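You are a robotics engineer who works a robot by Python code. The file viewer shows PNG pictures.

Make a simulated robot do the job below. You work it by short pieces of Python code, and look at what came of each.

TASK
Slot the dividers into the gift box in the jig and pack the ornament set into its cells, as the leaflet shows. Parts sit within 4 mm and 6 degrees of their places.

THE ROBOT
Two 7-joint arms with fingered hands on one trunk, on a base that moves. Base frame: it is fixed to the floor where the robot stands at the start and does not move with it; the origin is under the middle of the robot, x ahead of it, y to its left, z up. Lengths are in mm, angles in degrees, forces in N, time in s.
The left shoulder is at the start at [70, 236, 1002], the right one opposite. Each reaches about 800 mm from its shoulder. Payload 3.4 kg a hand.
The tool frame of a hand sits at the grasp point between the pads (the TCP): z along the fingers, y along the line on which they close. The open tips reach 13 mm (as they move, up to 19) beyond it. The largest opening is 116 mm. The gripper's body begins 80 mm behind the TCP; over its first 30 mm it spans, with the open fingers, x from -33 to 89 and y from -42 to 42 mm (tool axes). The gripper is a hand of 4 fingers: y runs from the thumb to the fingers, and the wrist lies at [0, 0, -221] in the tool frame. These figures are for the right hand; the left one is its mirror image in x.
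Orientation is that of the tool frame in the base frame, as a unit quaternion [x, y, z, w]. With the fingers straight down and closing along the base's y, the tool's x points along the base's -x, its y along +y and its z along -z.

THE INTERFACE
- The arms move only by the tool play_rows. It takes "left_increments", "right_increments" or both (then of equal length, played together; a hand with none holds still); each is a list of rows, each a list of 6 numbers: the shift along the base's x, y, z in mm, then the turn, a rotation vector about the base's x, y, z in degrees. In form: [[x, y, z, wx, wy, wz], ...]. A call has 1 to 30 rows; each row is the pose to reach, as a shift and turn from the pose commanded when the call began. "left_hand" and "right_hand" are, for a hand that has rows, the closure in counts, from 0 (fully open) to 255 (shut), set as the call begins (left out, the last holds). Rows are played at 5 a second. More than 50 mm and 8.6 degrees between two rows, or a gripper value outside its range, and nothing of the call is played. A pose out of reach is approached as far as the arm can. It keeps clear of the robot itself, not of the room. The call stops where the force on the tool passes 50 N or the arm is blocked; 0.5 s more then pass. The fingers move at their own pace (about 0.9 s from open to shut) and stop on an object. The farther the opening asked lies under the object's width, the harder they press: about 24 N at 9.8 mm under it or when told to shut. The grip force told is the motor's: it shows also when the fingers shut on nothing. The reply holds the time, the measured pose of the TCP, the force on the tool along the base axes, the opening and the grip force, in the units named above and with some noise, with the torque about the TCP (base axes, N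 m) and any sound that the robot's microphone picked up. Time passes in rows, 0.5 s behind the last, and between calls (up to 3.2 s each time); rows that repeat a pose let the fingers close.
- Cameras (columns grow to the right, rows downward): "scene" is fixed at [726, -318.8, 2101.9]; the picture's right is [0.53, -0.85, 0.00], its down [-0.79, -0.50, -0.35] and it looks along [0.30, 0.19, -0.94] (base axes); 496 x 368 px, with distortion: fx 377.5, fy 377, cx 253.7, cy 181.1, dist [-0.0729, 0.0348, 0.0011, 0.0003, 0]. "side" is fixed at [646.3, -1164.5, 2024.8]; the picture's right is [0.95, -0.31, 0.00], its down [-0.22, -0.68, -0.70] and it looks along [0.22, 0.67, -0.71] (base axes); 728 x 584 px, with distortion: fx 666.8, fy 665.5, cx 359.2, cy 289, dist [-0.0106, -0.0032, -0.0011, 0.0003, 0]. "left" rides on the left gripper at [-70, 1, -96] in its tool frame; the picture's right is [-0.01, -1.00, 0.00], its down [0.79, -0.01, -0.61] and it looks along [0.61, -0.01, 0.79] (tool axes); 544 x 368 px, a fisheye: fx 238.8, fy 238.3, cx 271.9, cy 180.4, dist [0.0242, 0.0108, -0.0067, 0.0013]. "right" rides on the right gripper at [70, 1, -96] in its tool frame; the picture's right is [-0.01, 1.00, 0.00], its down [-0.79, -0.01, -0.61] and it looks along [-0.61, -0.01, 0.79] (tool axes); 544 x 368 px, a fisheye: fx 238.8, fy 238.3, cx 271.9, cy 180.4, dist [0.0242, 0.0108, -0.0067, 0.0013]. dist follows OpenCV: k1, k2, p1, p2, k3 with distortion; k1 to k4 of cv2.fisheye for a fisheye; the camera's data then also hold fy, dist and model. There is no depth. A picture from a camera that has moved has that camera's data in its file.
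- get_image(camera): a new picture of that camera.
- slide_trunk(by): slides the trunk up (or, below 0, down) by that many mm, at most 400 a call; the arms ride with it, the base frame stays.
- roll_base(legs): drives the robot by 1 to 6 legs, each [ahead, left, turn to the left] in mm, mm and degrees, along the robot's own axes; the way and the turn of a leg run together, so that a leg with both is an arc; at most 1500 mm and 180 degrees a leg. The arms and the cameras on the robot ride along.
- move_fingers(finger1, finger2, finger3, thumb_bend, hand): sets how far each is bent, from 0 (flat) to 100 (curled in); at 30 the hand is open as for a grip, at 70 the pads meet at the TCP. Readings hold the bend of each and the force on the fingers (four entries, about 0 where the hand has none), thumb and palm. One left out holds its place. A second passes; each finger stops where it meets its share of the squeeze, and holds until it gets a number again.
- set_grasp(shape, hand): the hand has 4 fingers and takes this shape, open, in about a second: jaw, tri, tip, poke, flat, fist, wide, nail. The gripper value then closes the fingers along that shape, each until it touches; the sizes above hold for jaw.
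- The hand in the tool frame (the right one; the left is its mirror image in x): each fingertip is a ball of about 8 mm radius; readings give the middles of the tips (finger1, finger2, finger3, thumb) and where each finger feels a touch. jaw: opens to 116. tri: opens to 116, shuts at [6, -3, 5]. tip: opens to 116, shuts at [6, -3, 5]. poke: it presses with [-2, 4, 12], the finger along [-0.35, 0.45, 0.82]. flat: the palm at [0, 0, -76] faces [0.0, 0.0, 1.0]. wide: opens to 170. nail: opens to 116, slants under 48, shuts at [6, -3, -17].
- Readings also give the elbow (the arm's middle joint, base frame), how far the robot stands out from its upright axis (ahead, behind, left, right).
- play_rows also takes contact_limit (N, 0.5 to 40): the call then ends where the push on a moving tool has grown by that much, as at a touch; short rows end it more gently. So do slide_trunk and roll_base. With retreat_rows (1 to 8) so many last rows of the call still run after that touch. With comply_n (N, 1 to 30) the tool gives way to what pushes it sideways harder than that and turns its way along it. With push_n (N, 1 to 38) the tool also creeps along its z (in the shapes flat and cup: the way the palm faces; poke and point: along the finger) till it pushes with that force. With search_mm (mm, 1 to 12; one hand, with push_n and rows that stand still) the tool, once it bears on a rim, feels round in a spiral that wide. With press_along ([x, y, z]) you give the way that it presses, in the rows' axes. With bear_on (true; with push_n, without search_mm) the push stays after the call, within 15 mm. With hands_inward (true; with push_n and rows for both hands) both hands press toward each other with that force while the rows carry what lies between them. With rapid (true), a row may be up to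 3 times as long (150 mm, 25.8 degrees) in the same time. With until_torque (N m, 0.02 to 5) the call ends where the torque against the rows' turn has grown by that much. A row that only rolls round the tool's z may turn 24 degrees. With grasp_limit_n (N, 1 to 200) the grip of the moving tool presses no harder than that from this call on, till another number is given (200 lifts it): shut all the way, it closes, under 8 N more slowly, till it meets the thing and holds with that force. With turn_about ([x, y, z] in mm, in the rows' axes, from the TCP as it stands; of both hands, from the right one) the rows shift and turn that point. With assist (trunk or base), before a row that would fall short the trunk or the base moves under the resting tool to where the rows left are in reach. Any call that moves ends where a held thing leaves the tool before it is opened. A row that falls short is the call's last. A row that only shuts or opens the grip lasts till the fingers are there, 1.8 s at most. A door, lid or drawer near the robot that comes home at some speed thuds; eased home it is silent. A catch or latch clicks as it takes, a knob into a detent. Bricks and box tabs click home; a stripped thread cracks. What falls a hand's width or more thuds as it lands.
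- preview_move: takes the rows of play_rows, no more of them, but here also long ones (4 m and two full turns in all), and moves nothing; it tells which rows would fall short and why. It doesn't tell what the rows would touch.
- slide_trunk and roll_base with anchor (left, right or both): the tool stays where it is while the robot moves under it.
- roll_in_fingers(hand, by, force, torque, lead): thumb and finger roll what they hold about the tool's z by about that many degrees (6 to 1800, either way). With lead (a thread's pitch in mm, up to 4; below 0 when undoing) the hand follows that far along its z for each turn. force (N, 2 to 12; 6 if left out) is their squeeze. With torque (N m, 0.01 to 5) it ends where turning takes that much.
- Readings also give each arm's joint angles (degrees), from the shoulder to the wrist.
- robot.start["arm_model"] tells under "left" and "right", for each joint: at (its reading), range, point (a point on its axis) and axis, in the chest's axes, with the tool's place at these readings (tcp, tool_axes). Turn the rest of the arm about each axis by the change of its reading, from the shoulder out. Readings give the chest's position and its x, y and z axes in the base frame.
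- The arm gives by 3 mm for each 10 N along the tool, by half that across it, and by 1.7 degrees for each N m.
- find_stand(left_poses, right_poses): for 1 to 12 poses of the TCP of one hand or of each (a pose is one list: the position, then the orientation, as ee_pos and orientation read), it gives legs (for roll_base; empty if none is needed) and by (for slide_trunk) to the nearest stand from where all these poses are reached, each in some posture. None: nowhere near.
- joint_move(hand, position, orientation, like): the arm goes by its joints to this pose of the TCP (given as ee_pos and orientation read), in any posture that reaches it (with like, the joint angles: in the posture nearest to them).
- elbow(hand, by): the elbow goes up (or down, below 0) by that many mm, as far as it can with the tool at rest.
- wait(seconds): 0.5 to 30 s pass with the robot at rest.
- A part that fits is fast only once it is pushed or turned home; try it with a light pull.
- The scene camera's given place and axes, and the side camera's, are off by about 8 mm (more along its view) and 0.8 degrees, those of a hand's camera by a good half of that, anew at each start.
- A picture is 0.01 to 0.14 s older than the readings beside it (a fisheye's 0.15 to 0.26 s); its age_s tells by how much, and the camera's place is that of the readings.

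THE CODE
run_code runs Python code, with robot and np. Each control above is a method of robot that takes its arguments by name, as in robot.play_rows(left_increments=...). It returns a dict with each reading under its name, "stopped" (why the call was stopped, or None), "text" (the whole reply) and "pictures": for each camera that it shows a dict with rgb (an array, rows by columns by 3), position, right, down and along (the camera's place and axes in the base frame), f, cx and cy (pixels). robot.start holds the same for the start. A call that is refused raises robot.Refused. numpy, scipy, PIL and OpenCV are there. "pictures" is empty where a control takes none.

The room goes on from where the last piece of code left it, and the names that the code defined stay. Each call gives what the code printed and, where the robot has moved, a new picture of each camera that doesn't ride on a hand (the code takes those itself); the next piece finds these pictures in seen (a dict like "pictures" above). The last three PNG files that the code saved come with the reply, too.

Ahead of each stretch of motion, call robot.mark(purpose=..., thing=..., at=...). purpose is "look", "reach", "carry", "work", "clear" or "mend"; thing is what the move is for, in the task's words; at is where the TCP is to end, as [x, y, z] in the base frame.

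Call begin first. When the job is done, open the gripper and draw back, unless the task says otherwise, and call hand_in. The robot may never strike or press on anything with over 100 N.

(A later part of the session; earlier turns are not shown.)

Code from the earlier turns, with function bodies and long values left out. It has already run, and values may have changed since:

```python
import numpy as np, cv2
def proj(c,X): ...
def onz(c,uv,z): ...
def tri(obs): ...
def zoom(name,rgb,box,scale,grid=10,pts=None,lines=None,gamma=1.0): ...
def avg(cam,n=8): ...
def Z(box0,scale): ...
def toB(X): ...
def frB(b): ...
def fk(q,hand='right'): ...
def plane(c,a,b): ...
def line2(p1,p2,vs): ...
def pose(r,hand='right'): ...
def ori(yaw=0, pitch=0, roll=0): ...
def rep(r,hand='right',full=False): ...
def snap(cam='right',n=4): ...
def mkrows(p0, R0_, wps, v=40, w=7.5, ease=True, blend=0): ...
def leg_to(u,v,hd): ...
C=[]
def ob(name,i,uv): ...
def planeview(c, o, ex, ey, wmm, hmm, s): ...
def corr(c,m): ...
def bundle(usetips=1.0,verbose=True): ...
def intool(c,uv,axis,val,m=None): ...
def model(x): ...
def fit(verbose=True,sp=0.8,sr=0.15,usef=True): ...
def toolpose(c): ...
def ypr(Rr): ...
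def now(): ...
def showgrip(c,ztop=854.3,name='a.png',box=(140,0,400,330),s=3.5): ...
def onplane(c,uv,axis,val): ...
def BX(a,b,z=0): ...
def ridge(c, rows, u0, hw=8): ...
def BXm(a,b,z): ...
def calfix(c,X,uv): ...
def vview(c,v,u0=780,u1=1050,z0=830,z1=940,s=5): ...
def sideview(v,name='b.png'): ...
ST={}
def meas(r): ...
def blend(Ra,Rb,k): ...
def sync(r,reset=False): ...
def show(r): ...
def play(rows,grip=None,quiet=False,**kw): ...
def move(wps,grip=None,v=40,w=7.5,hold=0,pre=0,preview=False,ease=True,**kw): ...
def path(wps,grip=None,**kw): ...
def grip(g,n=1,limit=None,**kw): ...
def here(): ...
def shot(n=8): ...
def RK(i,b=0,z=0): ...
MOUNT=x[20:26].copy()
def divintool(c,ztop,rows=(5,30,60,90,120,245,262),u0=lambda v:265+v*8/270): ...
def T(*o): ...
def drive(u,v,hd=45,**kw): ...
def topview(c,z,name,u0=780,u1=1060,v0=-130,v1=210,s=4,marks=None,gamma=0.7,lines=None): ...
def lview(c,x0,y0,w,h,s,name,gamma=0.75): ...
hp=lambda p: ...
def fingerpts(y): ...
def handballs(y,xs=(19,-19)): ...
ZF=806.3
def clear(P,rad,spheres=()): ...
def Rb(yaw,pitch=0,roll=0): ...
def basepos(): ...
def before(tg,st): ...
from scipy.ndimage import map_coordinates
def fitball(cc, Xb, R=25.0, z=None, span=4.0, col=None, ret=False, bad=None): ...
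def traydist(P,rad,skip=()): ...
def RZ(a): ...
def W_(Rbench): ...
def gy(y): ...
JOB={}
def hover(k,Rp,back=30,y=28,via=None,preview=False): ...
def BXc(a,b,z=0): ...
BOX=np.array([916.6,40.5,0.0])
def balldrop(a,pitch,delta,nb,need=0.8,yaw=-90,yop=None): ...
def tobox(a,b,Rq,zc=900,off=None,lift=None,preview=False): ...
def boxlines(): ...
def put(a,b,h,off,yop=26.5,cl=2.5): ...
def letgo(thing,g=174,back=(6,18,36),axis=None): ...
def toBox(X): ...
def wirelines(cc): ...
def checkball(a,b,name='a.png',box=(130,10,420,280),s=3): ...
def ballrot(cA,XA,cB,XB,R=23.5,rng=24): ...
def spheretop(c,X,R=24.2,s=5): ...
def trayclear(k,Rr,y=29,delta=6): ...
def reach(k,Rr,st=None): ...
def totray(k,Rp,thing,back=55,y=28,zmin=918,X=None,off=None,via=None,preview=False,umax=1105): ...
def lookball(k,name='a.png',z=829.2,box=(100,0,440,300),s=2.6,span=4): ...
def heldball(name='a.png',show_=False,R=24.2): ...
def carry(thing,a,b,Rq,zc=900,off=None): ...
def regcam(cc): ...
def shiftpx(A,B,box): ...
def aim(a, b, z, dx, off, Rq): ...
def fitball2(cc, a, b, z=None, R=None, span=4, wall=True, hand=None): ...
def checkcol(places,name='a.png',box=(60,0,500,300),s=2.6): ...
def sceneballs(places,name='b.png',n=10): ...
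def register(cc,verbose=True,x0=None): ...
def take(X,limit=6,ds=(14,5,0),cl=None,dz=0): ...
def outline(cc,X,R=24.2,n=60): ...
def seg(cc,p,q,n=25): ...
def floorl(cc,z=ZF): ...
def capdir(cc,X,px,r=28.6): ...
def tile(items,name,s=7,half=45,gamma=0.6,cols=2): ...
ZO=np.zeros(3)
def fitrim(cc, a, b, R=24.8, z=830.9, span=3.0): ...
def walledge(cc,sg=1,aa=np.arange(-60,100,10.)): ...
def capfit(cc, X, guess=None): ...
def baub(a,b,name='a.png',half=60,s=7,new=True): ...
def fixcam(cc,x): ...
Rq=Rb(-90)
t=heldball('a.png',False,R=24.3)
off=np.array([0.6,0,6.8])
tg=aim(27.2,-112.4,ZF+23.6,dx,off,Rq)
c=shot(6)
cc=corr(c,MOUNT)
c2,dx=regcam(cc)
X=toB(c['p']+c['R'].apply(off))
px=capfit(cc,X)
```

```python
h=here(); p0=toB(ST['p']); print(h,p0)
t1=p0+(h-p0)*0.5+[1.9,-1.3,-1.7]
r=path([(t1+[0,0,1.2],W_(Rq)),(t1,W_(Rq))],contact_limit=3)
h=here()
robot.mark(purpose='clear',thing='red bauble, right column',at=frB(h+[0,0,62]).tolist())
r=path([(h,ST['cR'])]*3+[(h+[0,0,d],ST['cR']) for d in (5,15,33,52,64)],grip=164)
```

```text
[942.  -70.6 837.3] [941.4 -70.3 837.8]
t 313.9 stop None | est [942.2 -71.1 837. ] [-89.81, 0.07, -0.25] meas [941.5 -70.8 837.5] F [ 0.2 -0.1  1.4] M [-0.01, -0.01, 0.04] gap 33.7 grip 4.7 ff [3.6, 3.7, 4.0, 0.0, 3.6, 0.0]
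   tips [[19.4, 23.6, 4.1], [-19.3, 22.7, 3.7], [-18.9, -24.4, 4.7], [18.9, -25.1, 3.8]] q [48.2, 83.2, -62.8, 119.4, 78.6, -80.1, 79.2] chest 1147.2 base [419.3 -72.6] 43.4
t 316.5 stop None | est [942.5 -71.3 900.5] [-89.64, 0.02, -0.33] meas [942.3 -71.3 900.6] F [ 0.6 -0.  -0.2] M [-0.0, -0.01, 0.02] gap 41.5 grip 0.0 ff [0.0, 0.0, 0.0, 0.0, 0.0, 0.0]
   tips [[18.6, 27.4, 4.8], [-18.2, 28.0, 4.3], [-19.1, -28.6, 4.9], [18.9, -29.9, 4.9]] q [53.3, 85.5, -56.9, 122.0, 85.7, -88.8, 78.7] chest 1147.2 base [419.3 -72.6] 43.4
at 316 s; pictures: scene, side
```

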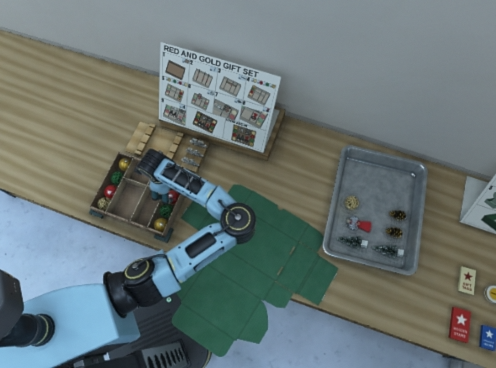

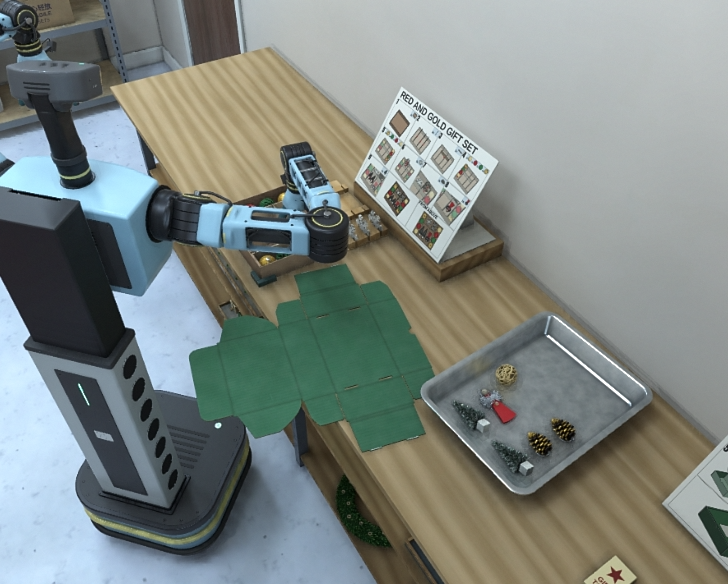

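```python
c2,dx=baub(27,-112,half=45)
x,e=fitball2(c2,-28,-110,z=829,R=23.8)
X,e2=fitrim(c2,-82,-113.5); px=capfit(c2,X); capdir(c2,X,px,28)
zoom('b.png',C[-1]['rgb'],(90,60,430,200),3.6,grid=0,gamma=0.7,pts=e,lines=wirelines(c2)+[outline(c2,BXc(a,-112.5,829.5),24.4) for a in (-81,-27,27)]+[px+np.array([[-2,0],[2,0]])])
```

```text
shot 80
   register: da,db,dyaw,dz [-0.37, 0.29, 0.0, 2.96] {'a-108': (34, 0.0), 'a29': (12, -0.2), 'a108': (31, 0.2), 'b-81': (37, 0.0), 'b-14': (8, -0.1)}
tcp in box [  26.3 -112.1  897.5] wall -0.4
   rim: in box [  25.1 -109.7] R 24.6 inliers 75 of 85
   cap tilt toward u -3.0, toward v 2.2
   ball [889.2 -70.2 829. ] R 23.9 inliers 39 of 74
   in box [ -27.4 -110.3] inliers 31 of 55 wanted -28 -110
   rim: in box [ -80.2 -114. ] R 24.7 inliers 58 of 68
   cap tilt toward u -0.6, toward v -15.5
at 316 s; pictures: a.png, b.png
```

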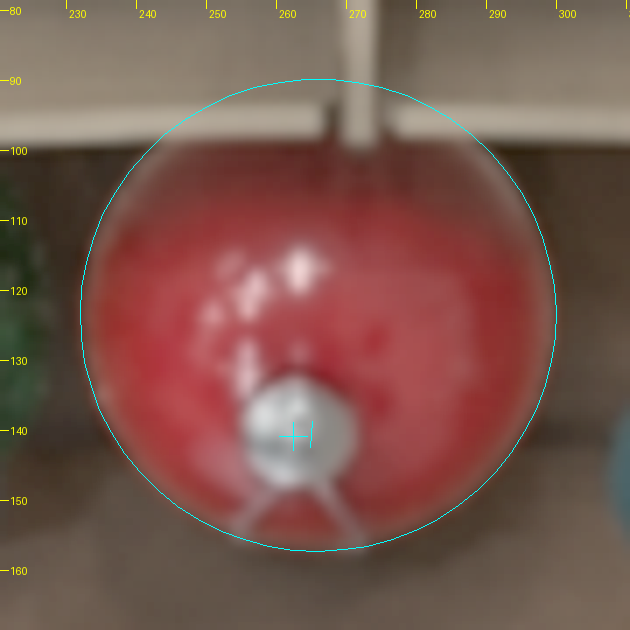

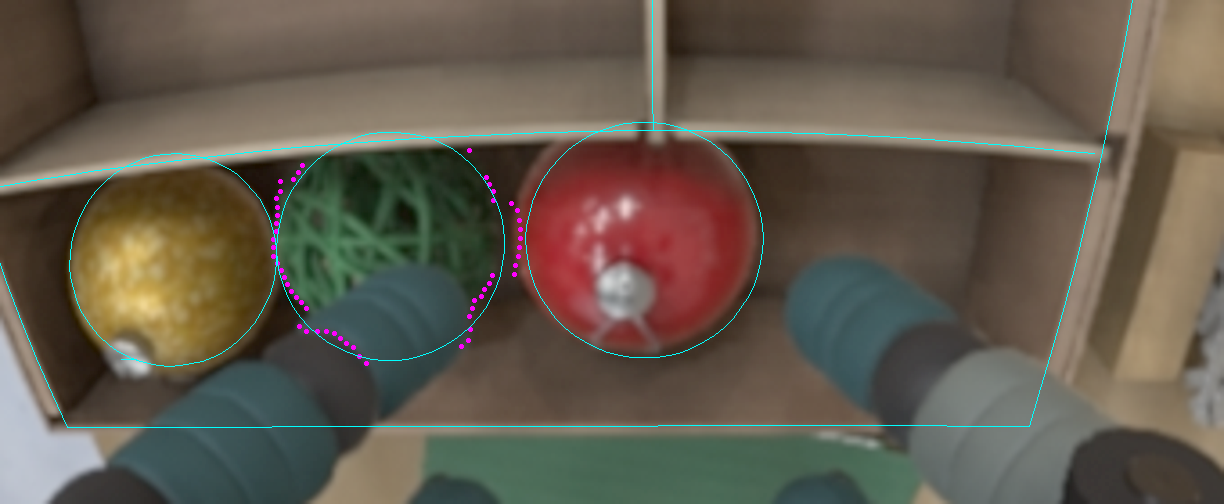

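```python
Rp=Rb(-90); TRAYST=(470,-570); print(trayclear('straw2',Rp,28,3),reach('straw2',Rp))
r=totray('straw2',Rp,'straw ball, right column')
r=hover('straw2',Rp)
```

```text
('angel', 1.0) 455
t 321.6 stop None | est [1122.7 -662.8  916.4] [-89.36, 0.1, -0.07] meas [1122.7 -662.8  916.4] F [ 0.3 -0.2  0.3] M [0.01, 0.03, -0.04] gap 40.0 grip 0.1 ff [0.1, 0.1, 0.0, 0.0, 0.1, 0.0]
   tips [[18.6, 27.4, 4.8], [-18.2, 28.0, 4.3], [-19.1, -28.6, 4.9], [19.6, -28.0, 5.0]] q [52.4, 90.0, -53.9, 91.1, 89.8, -88.4, 44.6] chest 1146.9 base [ 461.1 -560.8] 44.1
t 322.8 stop None | est [1133.2 -679.4  865.4] [-89.8, 0.07, -0.05] meas [1133.4 -679.3  865. ] F [-0.3 -0.   0.4] M [0.04, 0.02, -0.03] gap 40.0 grip 0.0 ff [0.1, 0.1, 0.1, 0.1, 0.1, 0.0]
   tips [[18.6, 27.4, 4.8], [-18.2, 28.0, 4.3], [-19.1, -28.6, 4.9], [19.6, -28.0, 5.0]] q [47.6, 89.4, -57.6, 86.9, 90.0, -79.9, 41.4] chest 1147.7 base [ 461.1 -560.8] 44.1
at 323 s; pictures: scene, side
```

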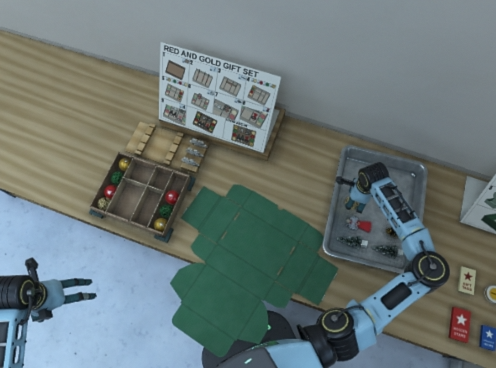

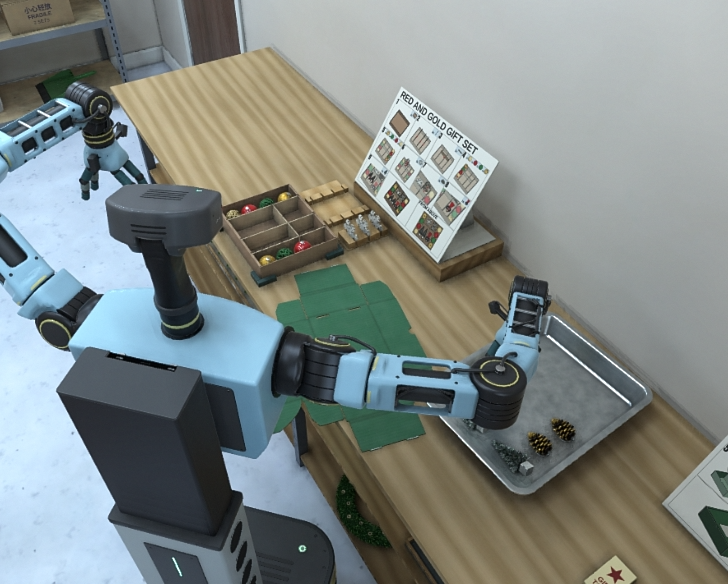

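```python
X=lookball('straw2',z=829.0)
zoom('b.png',C[-1]['rgb'],(0,0,544,368),2.4,grid=0,gamma=0.8)
```

```text
shot 81
   ball [1131.9 -679.   829. ] R 24.2 inliers 77 of 84
   shift [-0.8  0.9 -0.2] in tool [ 0.4 -1.3 36.4]
at 323 s; pictures: a.png, b.png
```

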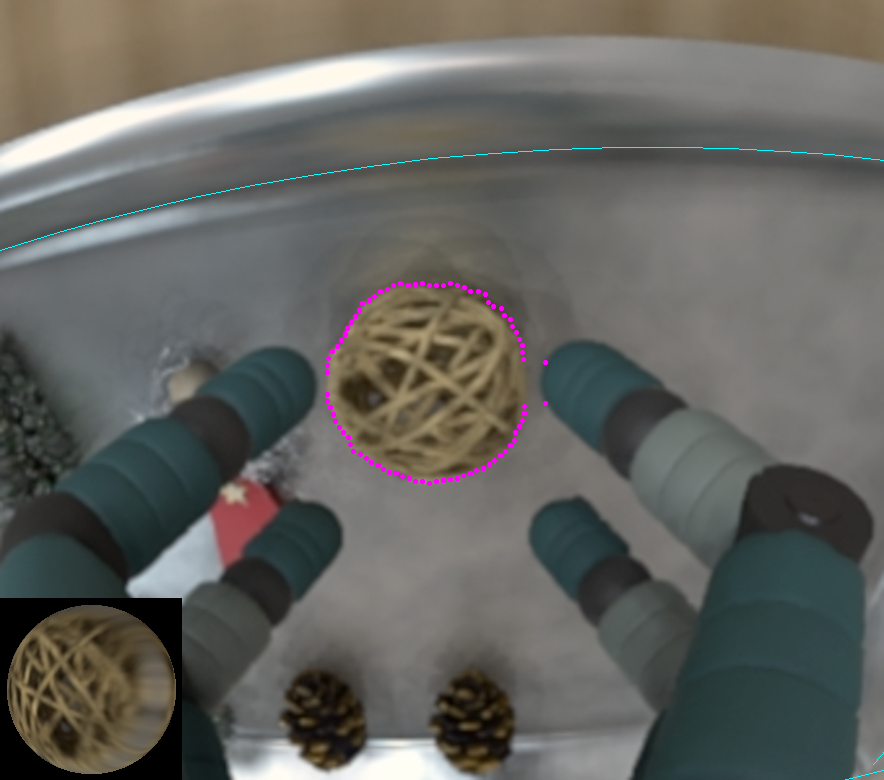

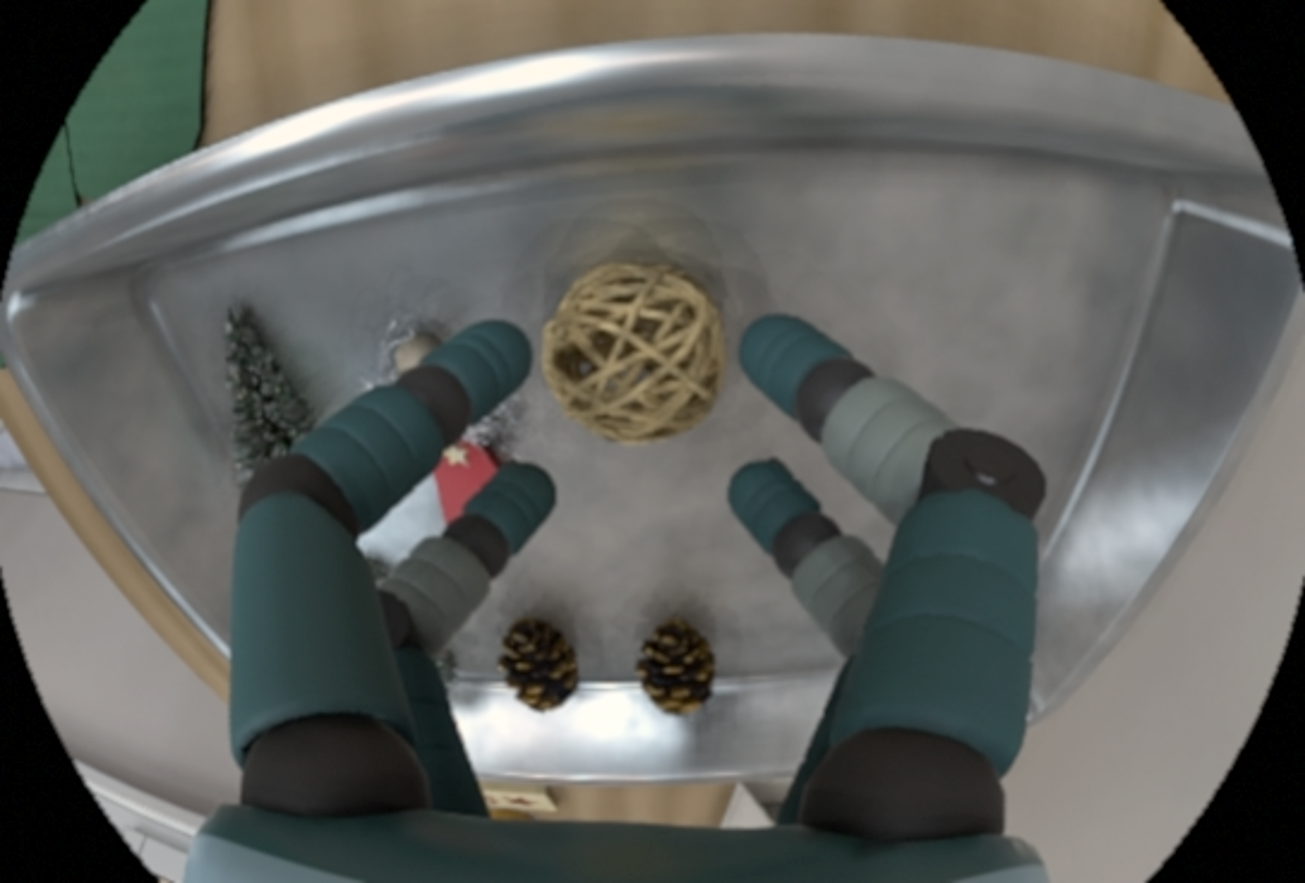

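```python
r=take(X,cl=4)
```

```text
t 326.1 stop None | est [1131.5 -678.7  837.4] [-89.81, 0.09, -0.08] meas [1131.4 -678.6  837.5] F [ 0.7 -0.4  0.2] M [-0.04, 0.01, 0.0] gap 30.3 grip 6.3 ff [4.9, 4.4, 4.9, 0.0, 4.2, 0.1]
   tips [[18.3, 23.6, 4.0], [-18.6, 22.4, 4.5], [-19.3, -22.0, 4.2], [19.5, -21.8, 4.4]] q [45.3, 88.2, -59.3, 86.0, 89.5, -75.8, 41.5] chest 1147.7 base [ 461.1 -560.8] 44.1
   front 22.7 rear 22.2  x off 0.3  y off 0.5  touch below tips 1.3
at 326 s; pictures: scene, side
```

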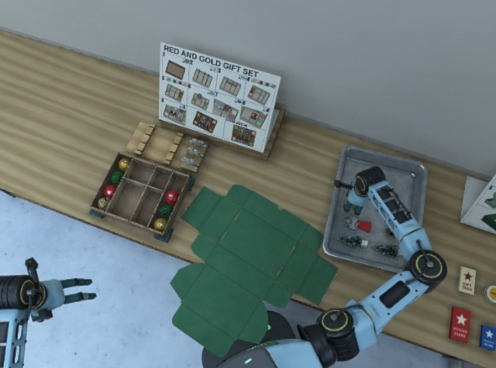

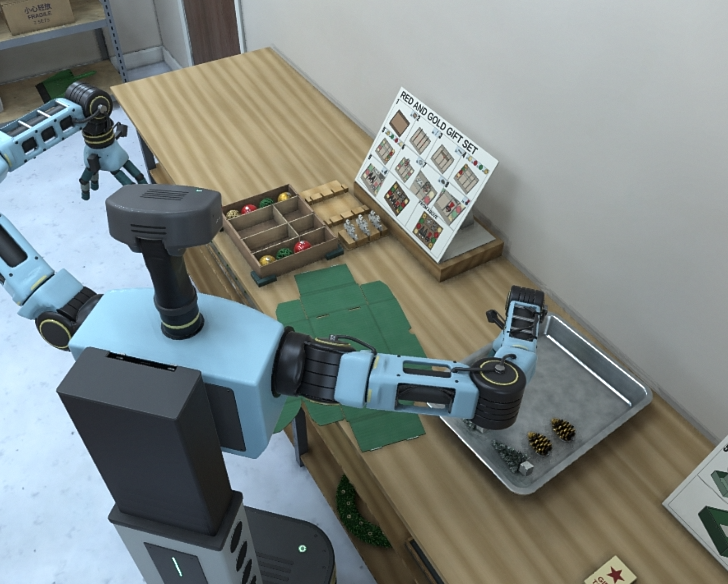

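```python
Rq=Rb(-90,20); off=np.array([0.3,0.3,7.6])
r=carry('straw ball, right column',74,-112.6,Rq,zc=912,off=off)
tg=BXc(78,-111.5,876)-Rq.apply(off)
r=move([(tg+[-3,0,17],W_(Rq)),(tg,W_(Rq))],v=25)
```

```text
t 331.8 stop None | est [997.4 -76.9 920.2] [-90.12, 19.73, 0.05] meas [997.4 -76.9 920.2] F [-0.1  0.  -0.7] M [0.03, -0.01, 0.03] gap 30.4 grip 4.2 ff [4.0, 4.0, 4.0, 0.1, 3.1, 0.1]
   tips [[19.1, 23.7, 5.1], [-18.6, 22.4, 4.5], [-19.3, -22.0, 4.2], [19.5, -21.8, 4.4]] q [48.1, 91.6, -52.0, 125.2, 69.1, -82.4, 80.5] chest 1146.5 base [410.8 -67.9] 44.3
t 332.8 stop None | est [991.7 -70.7 882.5] [-90.06, 19.83, 0.12] meas [991.7 -70.5 882.4] F [-0.5 -0.2 -0.7] M [0.03, 0.02, 0.04] gap 30.4 grip 4.2 ff [4.1, 3.9, 4.0, 0.0, 3.0, 0.0]
   tips [[19.1, 23.7, 5.1], [-18.6, 22.4, 4.5], [-19.3, -22.0, 4.2], [18.9, -21.4, 3.3]] q [44.5, 89.2, -55.0, 125.1, 63.5, -78.9, 84.1] chest 1147.7 base [410.8 -67.8] 44.3
at 333 s; pictures: scene, side
```

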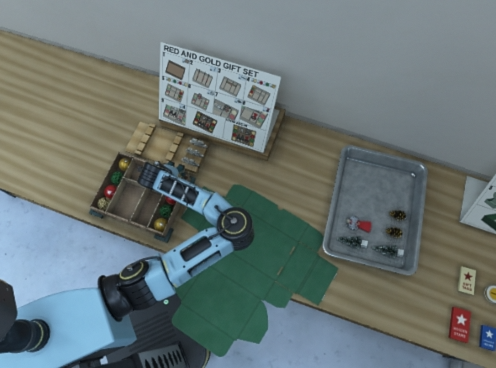

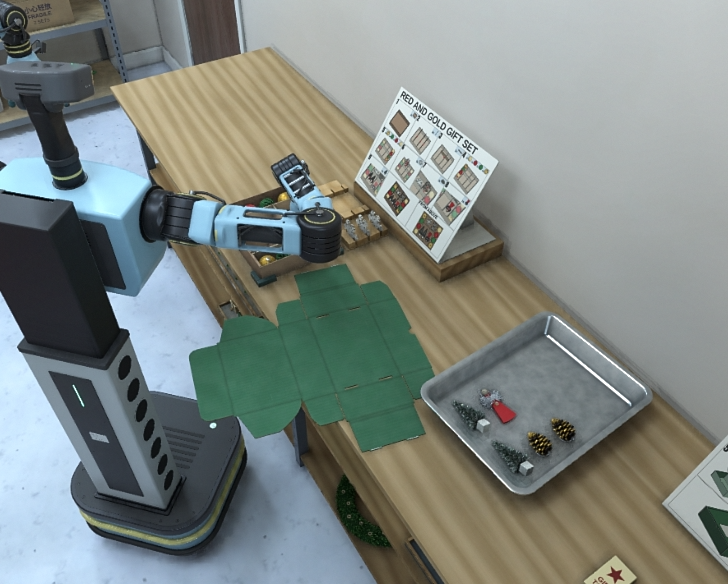

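```python
t=heldball('a.png',False,R=24.2)
c=C[-1]; cc=corr(c,MOUNT); c2,dx=regcam(cc)
X=toB(c['p']+c['R'].apply(t)); print('ball in box',toBox(X-[dx[0],dx[1],dx[3]]),'tcp',toBox(toB(c['p'])-[dx[0],dx[1],dx[3]]))
zoom('b.png',c['rgb'],(0,0,544,368),2.2,grid=0,gamma=0.8,lines=wirelines(c2))
Hh=handballs(26.5)
for h in np.arange(16,25,1.):
    P=np.array([81,-112.4,ZF+23.8+h])+Rq.apply(Hh[:,:3]-t); print(h,round(clear(P,Hh[:,3],[np.array([25,-111,830.9,24.8])]),1),end=' | ')
```

```text
shot 82
   ball [994.9 -69.8 875.9] R 24.2 inliers 34 of 44
   held in tool [0.8 0.8 7.4]
   register: da,db,dyaw,dz [-2.21, 0.26, 0.06, -0.77] {'a29': (14, 0.0), 'a108': (23, 0.0), 'b-81': (23, 0.0)}
ball in box [  80.5 -110.6  876.6] tcp [  77.3 -111.5  883.3]
16.0 -4.0 | 17.0 -3.6 | 18.0 -3.0 | 19.0 -2.3 | 20.0 -1.5 | 21.0 -0.6 | 22.0 0.3 | 23.0 0.8 | 24.0 1.0 |
at 333 s; pictures: b.png
```

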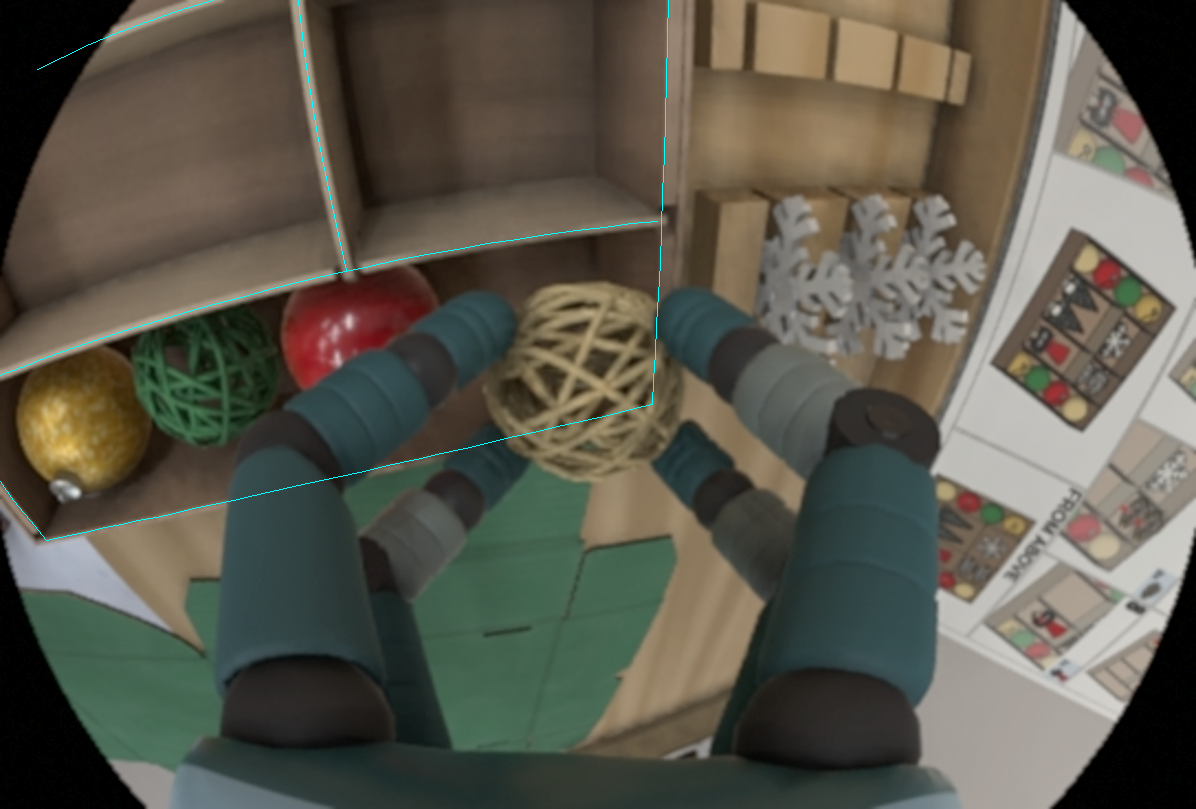

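```python
off=np.array([0.6,0.6,7.5]); JOB['Rq']=Rq
tg=aim(81.0,-112.2,ZF+23.8+21.5,dx,off,Rq); print(tg,here())
r=path([(tg+[0,0,z],W_(Rq)) for z in (18,10,4,0)],contact_limit=3)
```

```text
[992.4 -72.2 858.2] [991.7 -70.9 882.7]
t 334.3 stop None | est [992.4 -72.2 859.1] [-90.02, 20.31, -0.21] meas [992.4 -72.2 859.5] F [-0.2 -0.4 -0.3] M [0.03, -0.03, 0.01] gap 30.2 grip 4.3 ff [3.7, 3.8, 4.4, 0.0, 3.4, 0.0]
   tips [[19.1, 23.7, 5.1], [-18.6, 22.4, 4.5], [-19.3, -22.0, 4.2], [17.8, -21.4, 4.0]] q [42.0, 88.1, -57.0, 124.2, 59.4, -76.3, 85.7] chest 1147.7 base [410.8 -67.9] 44.3
at 334 s; pictures: scene, side
```

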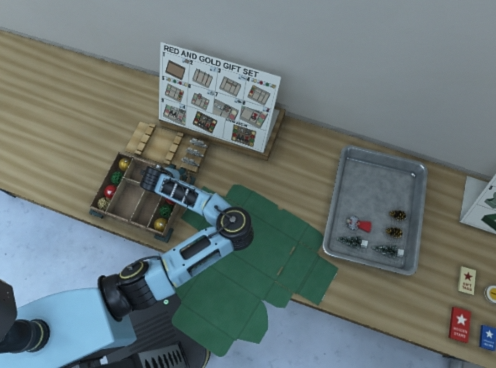

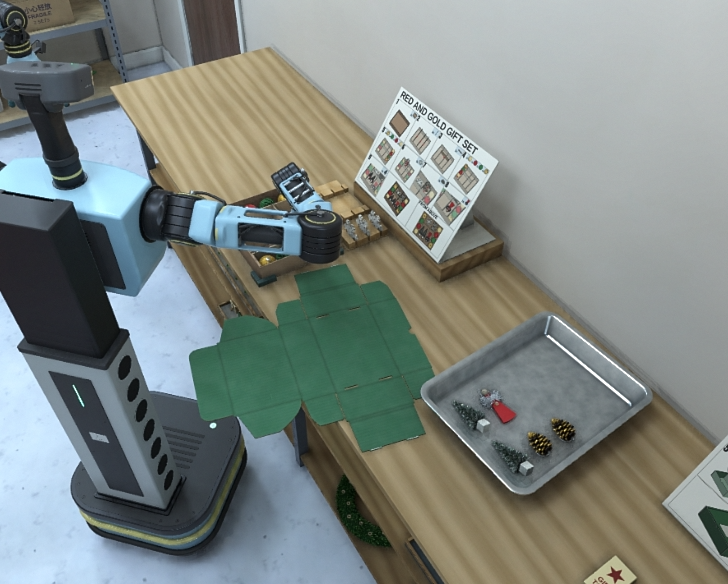

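```python
c=shot(6); cc=corr(c,MOUNT); c2,dx=regcam(cc)
X=toB(c['p']+c['R'].apply(off)); print('ball in box',toBox(X-[dx[0],dx[1],dx[3]]))
zoom('b.png',c['rgb'],(60,30,460,300),3,grid=0,gamma=0.8,lines=wirelines(c2))
```

```text
shot 83
   register: da,db,dyaw,dz [-2.15, 0.46, 0.12, 0.18] {'a29': (13, 0.0), 'a108': (21, 0.0), 'b-81': (19, -0.0)}
ball in box [  81.1 -112.6  852.1]
at 334 s; pictures: b.png
```

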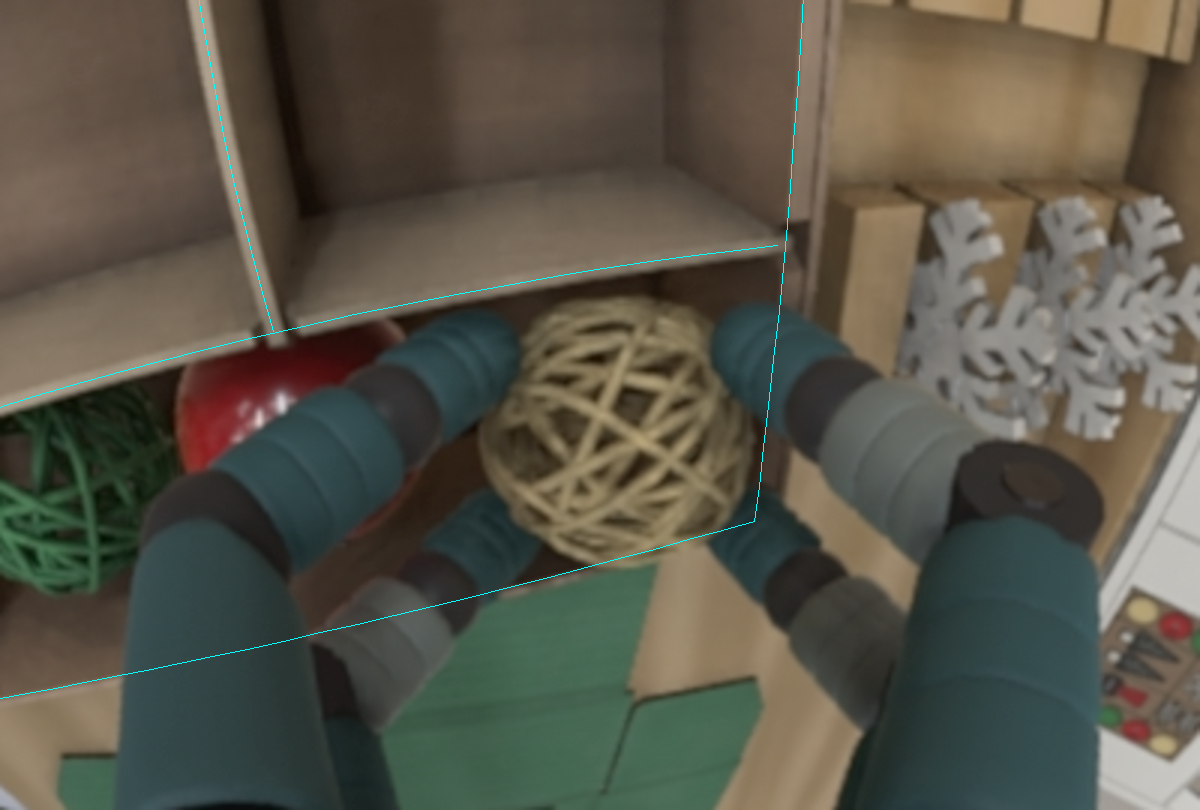

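```python
h=here()
robot.mark(purpose='clear',thing='straw ball, right column',at=frB(h+[-8,0,38]).tolist())
r=path([(h,ST['cR'])]*3+[(h+[-2,0,9],ST['cR']),(h+[-5,0,24],W_(Rb(-90,14))),(h+[-8,0,34],W_(Rb(-90,6.5))),(h+[-8,0,38],W_(Rb(-90,0)))],grip=167)
```

```text
t 336.9 stop None | est [985.5 -71.8 898. ] [-90.05, -0.03, 0.01] meas [986.  -71.7 898.7] F [-0.   1.6 -0.7] M [0.01, -0.01, -0.02] gap 40.1 grip 0.1 ff [0.1, 0.0, 0.1, 0.0, 0.0, 0.1]
   tips [[18.5, 28.4, 5.0], [-18.9, 27.8, 4.3], [-18.8, -27.4, 4.2], [18.2, -27.9, 4.1]] q [48.1, 83.8, -50.4, 110.0, 85.4, -89.3, 69.3] chest 1147.7 base [410.8 -67.9] 44.3
at 337 s; pictures: scene, side
```

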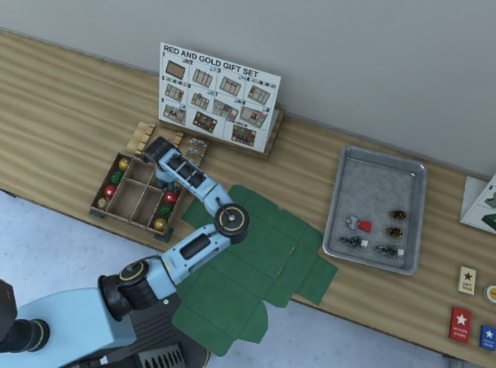

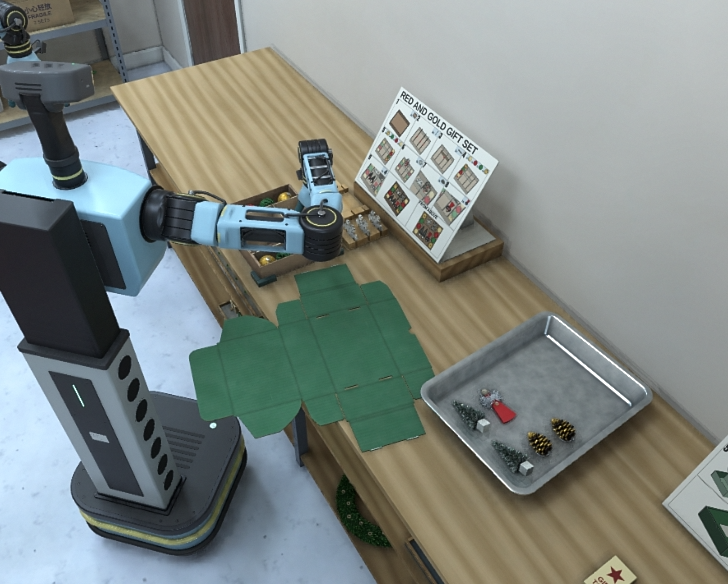

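```python
c=shot(6); cc=corr(c,MOUNT); c2,dx=regcam(cc); print('tcp',toBox(toB(c['p'])-[dx[0],dx[1],dx[3]]))
x,e=fitball2(c2,80,-112,z=829,R=23.8)
X,e2=fitrim(c2,25,-110.5)
zoom('b.png',C[-1]['rgb'],(40,40,380,230),3.6,grid=0,gamma=0.7,pts=e,lines=wirelines(c2)+[outline(c2,BXc(a,-112.5,829.5),24.4) for a in (-81,-27,27,81)])
```

```text
shot 84
   register: da,db,dyaw,dz [-2.76, 0.72, 0.34, 2.06] {'a29': (13, -0.1), 'a108': (22, 0.0), 'b-81': (32, 0.1), 'b-14': (8, -0.8)}
tcp [  71.6 -113.   896. ]
   ball [999.4 -68.7 829. ] R 24.2 inliers 24 of 39
   in box [  82.3 -109.3] inliers 22 of 24 wanted 80 -112
   rim: in box [  21.4 -108.9] R 24.7 inliers 51 of 54
at 337 s; pictures: b.png
```

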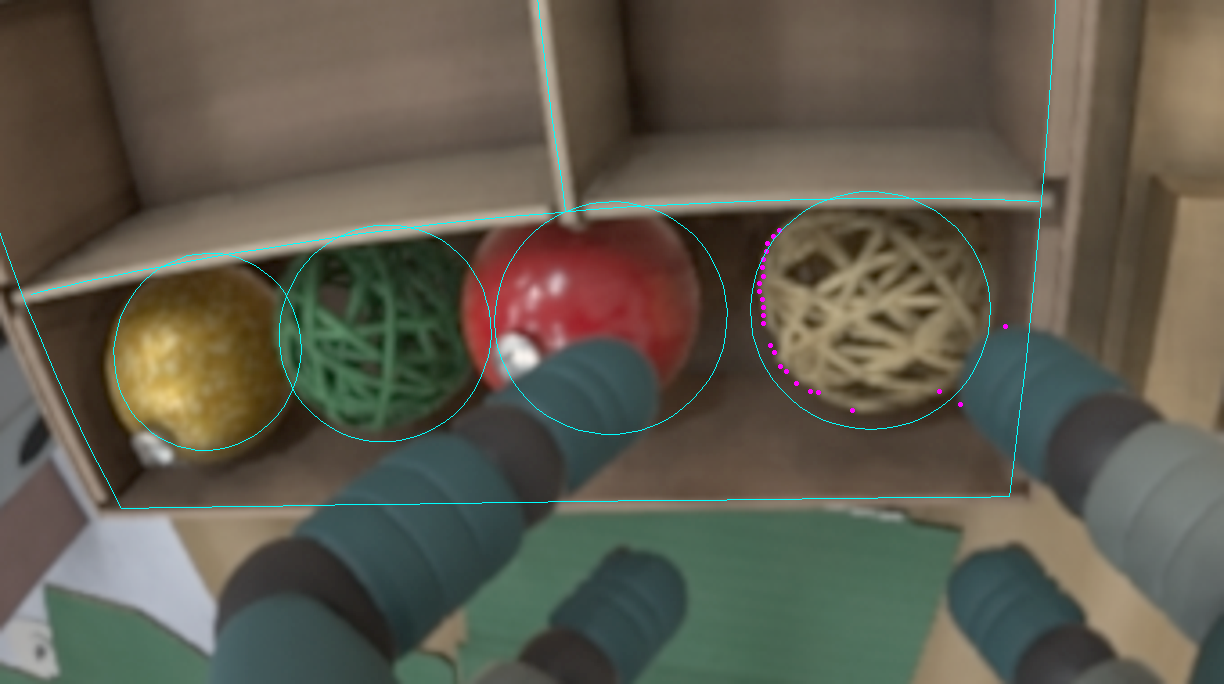

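```python
def edgeb(cc,b,z,aa,sign,w=3.5):
    g=cc['rgb'].astype(float); out=[]
    for a in aa:
        ds=np.arange(-w,w+.01,0.15); pr=0; ok=True
        for da in (-1.5,0,1.5):
            uv=proj(cc,frB([BXc(a+da,b+d,z) for d in ds])); px=np.array([map_coordinates(g[...,k],[uv[:,1],uv[:,0]],order=1) for k in range(3)]).T
            if (px[:,2]>px[:,0]*0.95).any() or uv[:,1].min()<1 or np.hypot(*(uv-[272,180]).T).max()>262: ok=False
            pr=pr+px[:,2]
        gr=sign*np.gradient(pr); out.append(ds[gr.argmax()] if ok and gr.max()>1.2 else np.nan)
    return np.round(out,1)
def edgea(cc,a,z,bb,sign,w=3.5):
    g=cc['rgb'].astype(float); out=[]
    for b in bb:
        ds=np.arange(-w,w+.01,0.15); pr=0; ok=True
        for db in (-1.5,0,1.5):
            uv=proj(cc,frB([BXc(a+d,b+db,z) for d in ds])); px=np.array([map_coordinates(g[...,k],[uv[:,1],uv[:,0]],order=1) for k in range(3)]).T
            if (px[:,2]>px[:,0]*0.95).any() or uv[:,1].min()<1 or np.hypot(*(uv-[272,180]).T).max()>262: ok=False
            pr=pr+px[:,2]
        gr=sign*np.gradient(pr); out.append(ds[gr.argmax()] if ok and gr.max()>1.2 else np.nan)
    return np.round(out,1)
aa=np.array([-95,-75,-55,-30,-5,15,45,65,85,98.])
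for i in (72,76,80,84):
    cc=regcam(corr(C[i],MOUNT))[0]
    print(i,'div edge',edgeb(cc,-82.6,853.5,aa,1)); print('   cross near/far',edgea(cc,27.6,853.5,[-70,-55,-40],1),edgea(cc,30.4,853.5,[-70,-55,-40],-1),'near wall',edgea(cc,-108,856,[-125,-100,-65,-45],-1),'far wall',edgea(cc,108,856,[-125,-100,-65,-45],1))
```

```text
register: da,db,dyaw,dz [0.81, 1.73, -0.12, 1.36] {'a-108': (26, -0.0), 'a29': (14, -0.2), 'a108': (26, 0.0), 'b-81': (49, -0.0), 'b-14': (6, -0.1)}
72 div edge [ 0.1 -0.2 -0.1  0.2  0.2  0.1 -0.1 -0.1 -0.1  0.1]
   cross near/far [0.5 0.2 0.2] [0.2 0.2 0.1] near wall [ nan -0.1 -0.1 -0.1] far wall [-0.1  0.1 -0.2  nan]
   register: da,db,dyaw,dz [-0.77, 1.06, 0.02, 2.02] {'a-108': (30, 0.0), 'a29': (14, -0.2), 'a108': (34, 0.0), 'b-81': (39, -0.0), 'b-14': (6, -0.1)}
76 div edge [ 0.2 -0.1 -0.2  nan  0.1 -0.1  0.2  0.2 -0.1  0.1]
   cross near/far [0.5 0.4 0.1] [0.2 0.1 0.1] near wall [ nan  0.1 -0.1 -0.1] far wall [ 0.1 -0.1 -0.1 -0.1]
   register: da,db,dyaw,dz [-0.37, 0.29, 0.0, 2.96] {'a-108': (34, 0.0), 'a29': (12, -0.2), 'a108': (31, 0.2), 'b-81': (37, 0.0), 'b-14': (8, -0.1)}
80 div edge [-0.1  0.1  0.1  nan  0.1 -0.1 -0.1 -0.1 -0.1  0.1]
   cross near/far [0.7 0.1 0.2] [0.1 0.1 0.1] near wall [ 0.1 -0.1 -0.1  0.1] far wall [ 0.5  0.1 -0.1 -0.2]
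   register: da,db,dyaw,dz [-2.76, 0.72, 0.34, 2.06] {'a29': (13, -0.1), 'a108': (22, 0.0), 'b-81': (32, 0.1), 'b-14': (8, -0.8)}
84 div edge [-0.4 -0.1 -0.2 -0.1 -0.1  0.2  0.1 -0.1  0.2 -0.2]
   cross near/far [0.2 0.2 0.2] [0.1 0.1 0.1] near wall [-3.5 -3.5 -3.5  nan] far wall [ nan -0.4 -0.2  0.2]
at 337 s; pictures: none, as the robot has not moved
```

```python
Rq=Rb(-90); GC=gy(12)
robot.mark(purpose='mend',thing='straw ball, right column',at=frB(BXc(81,-112.4,855)).tolist())
dx0=np.array([-2.3,0.6,0.1,0]); tg=aim(81,-112.2,864,dx0,ZO,Rq)
r=path([(tg+[-4,0,26],W_(Rq)),(tg+[-1,0,15],W_(Rq)),(tg+[0,0,6],W_(Rq)),(tg,W_(Rq))],grip=GC)
```

```text
t 338.2 stop None | est [994.8 -72.3 862. ] [-90.11, -0.02, -0.04] meas [994.8 -72.8 861.4] F [-1.3 -0.4 -0.1] M [-0.01, 0.01, 0.02] gap 9.2 grip 0.1 ff [0.0, 0.1, 0.0, 0.0, 0.0, 0.0]
   tips [[19.1, 5.1, 2.8], [-19.1, 7.0, 1.7], [-19.4, -7.3, 1.9], [17.6, -8.5, 2.5]] q [45.0, 82.0, -52.5, 106.8, 82.3, -84.6, 67.7] chest 1147.7 base [410.8 -67.9] 44.3
at 338 s; pictures: scene, side
```

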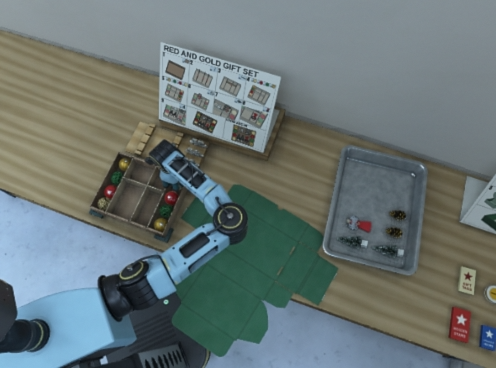

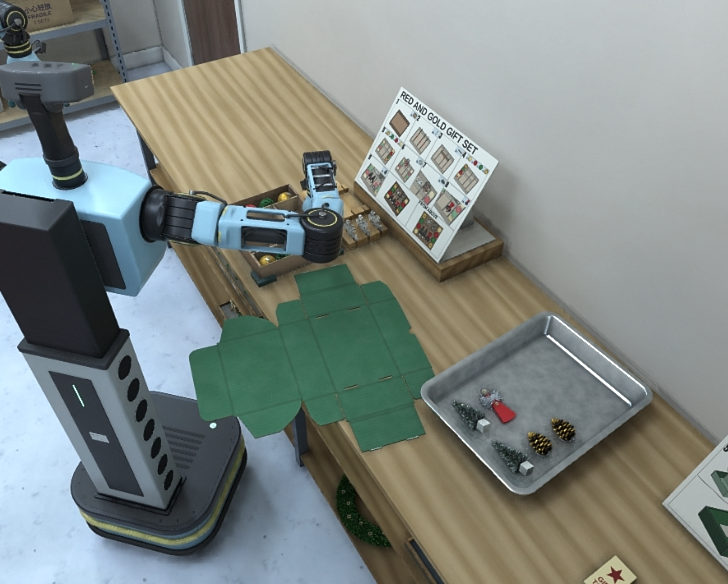

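```python
def cagelook(a,b,R=24.8,z=828.6,name='a.png',others=()):
    c=shot(6); cc=corr(c,MOUNT); c2,dx=regcam(cc); tc=toBox(RZ(-dx[2]).apply(toB(c['p'])-[dx[0]+BOX[0],dx[1]+BOX[1],dx[3]])+[BOX[0],BOX[1],0])
    print('tcp in box',tc,'div',edgeb(c2,-82.6,853.5,np.clip(a+np.array([-40,-20,0,20,40.]),-100,100),1),'cross',edgea(c2,30.4,853.5,[-70,-55,-40],-1))
    Xg=BXc(a,b,z)
    tile([(c2,Xg,[outline(c2,Xg,R),proj(c2,frB([Xg+[0,0,24],Xg+[0,0,28.5]]))]+wirelines(c2)+[outline(c2,BXc(x,y,z),24.4) for x,y in others])],name,s=5.5,half=80,cols=1)
    return c2,dx,tc
c2,dx,tc=cagelook(82.4,-110.2,R=24.2,z=827.5)
```

```text
shot 85
   register: da,db,dyaw,dz [-1.48, 0.34, 0.07, 0.76] {'a29': (13, -0.0), 'a108': (20, -0.0), 'b-81': (30, -0.0)}
tcp in box [  79.6 -113.2  861.2] div [-0.2  0.1  0.2 -0.2 -0.2] cross [ 0.1 -0.1 -0.2]
at 338 s; pictures: a.png
```

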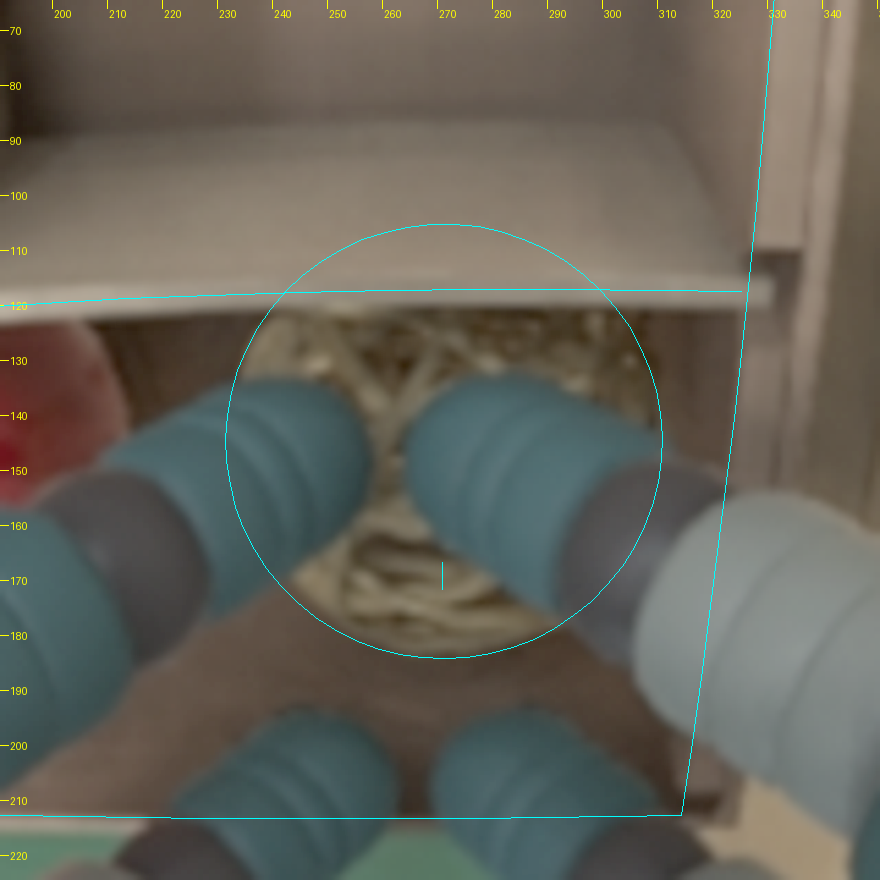

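```python
def cage(a,b,tc,z,f=(0.3,0.6,0.85,1.0)):
    h=here(); p0=toB(ST['p']); d=np.array([a-tc[0],b-tc[1],z-p0[2]]); h=p0+(h-p0)*0.6
    r=path([(h+d*np.array([min(1,k*1.3),min(1,k*1.3),k]),W_(Rq)) for k in f]); print(r.get('right_touch')); return r
r=cage(81,-112.6,tc,855.4,f=(0.15,0.35,0.6,0.85,1.0))
```

```text
t 339.8 stop None | est [995.9 -70.9 858.3] [-90.15, 0.3, 0.16] meas [995.6 -70.7 858.2] F [1.2 0.2 9.1] M [0.11, -0.13, -0.03] gap 8.9 grip 0.1 ff [8.2, 0.0, 0.0, 0.1, 0.1, 0.0]
   tips [[19.2, 11.4, 3.6], [-18.6, 11.5, 4.9], [-19.0, -12.3, 5.5], [17.2, -12.8, 4.9]] q [44.6, 81.6, -52.7, 106.3, 81.8, -83.8, 67.7] chest 1146.7 base [410.8 -67.8] 44.3
[[13.4, 11.6, 13.4], None, None, None]
at 340 s; pictures: scene, side
```

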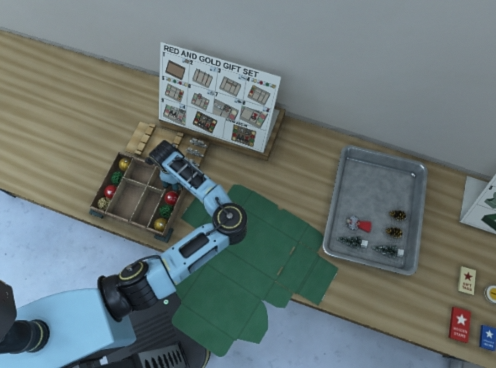

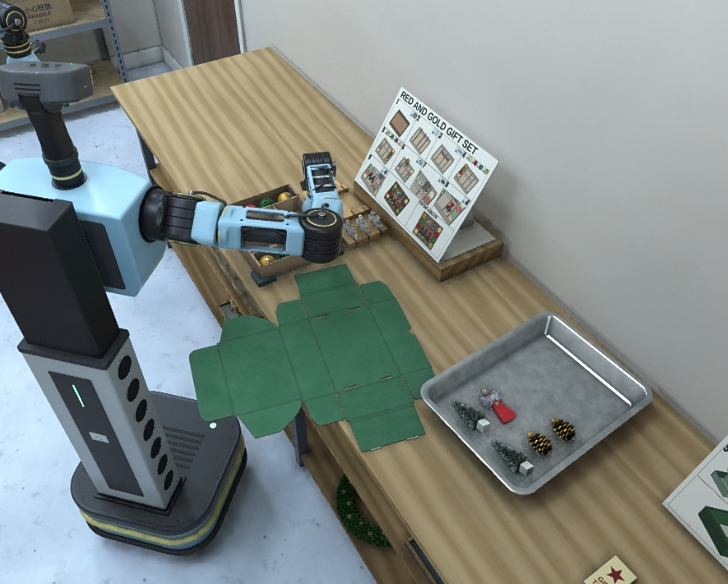

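```python
c2,dx,tc=cagelook(81,-112.5,R=24.2,z=827.5)
```

```text
shot 86
   register: da,db,dyaw,dz [-1.35, 0.2, 0.08, 0.97] {'a29': (13, -0.0), 'a108': (19, -0.0), 'b-81': (26, -0.0)}
tcp in box [  80.5 -111.7  857.3] div [ 0.1  nan -0.1 -0.2 -0.2] cross [ 0.1 -0.1 -0.2]
at 340 s; pictures: a.png
```

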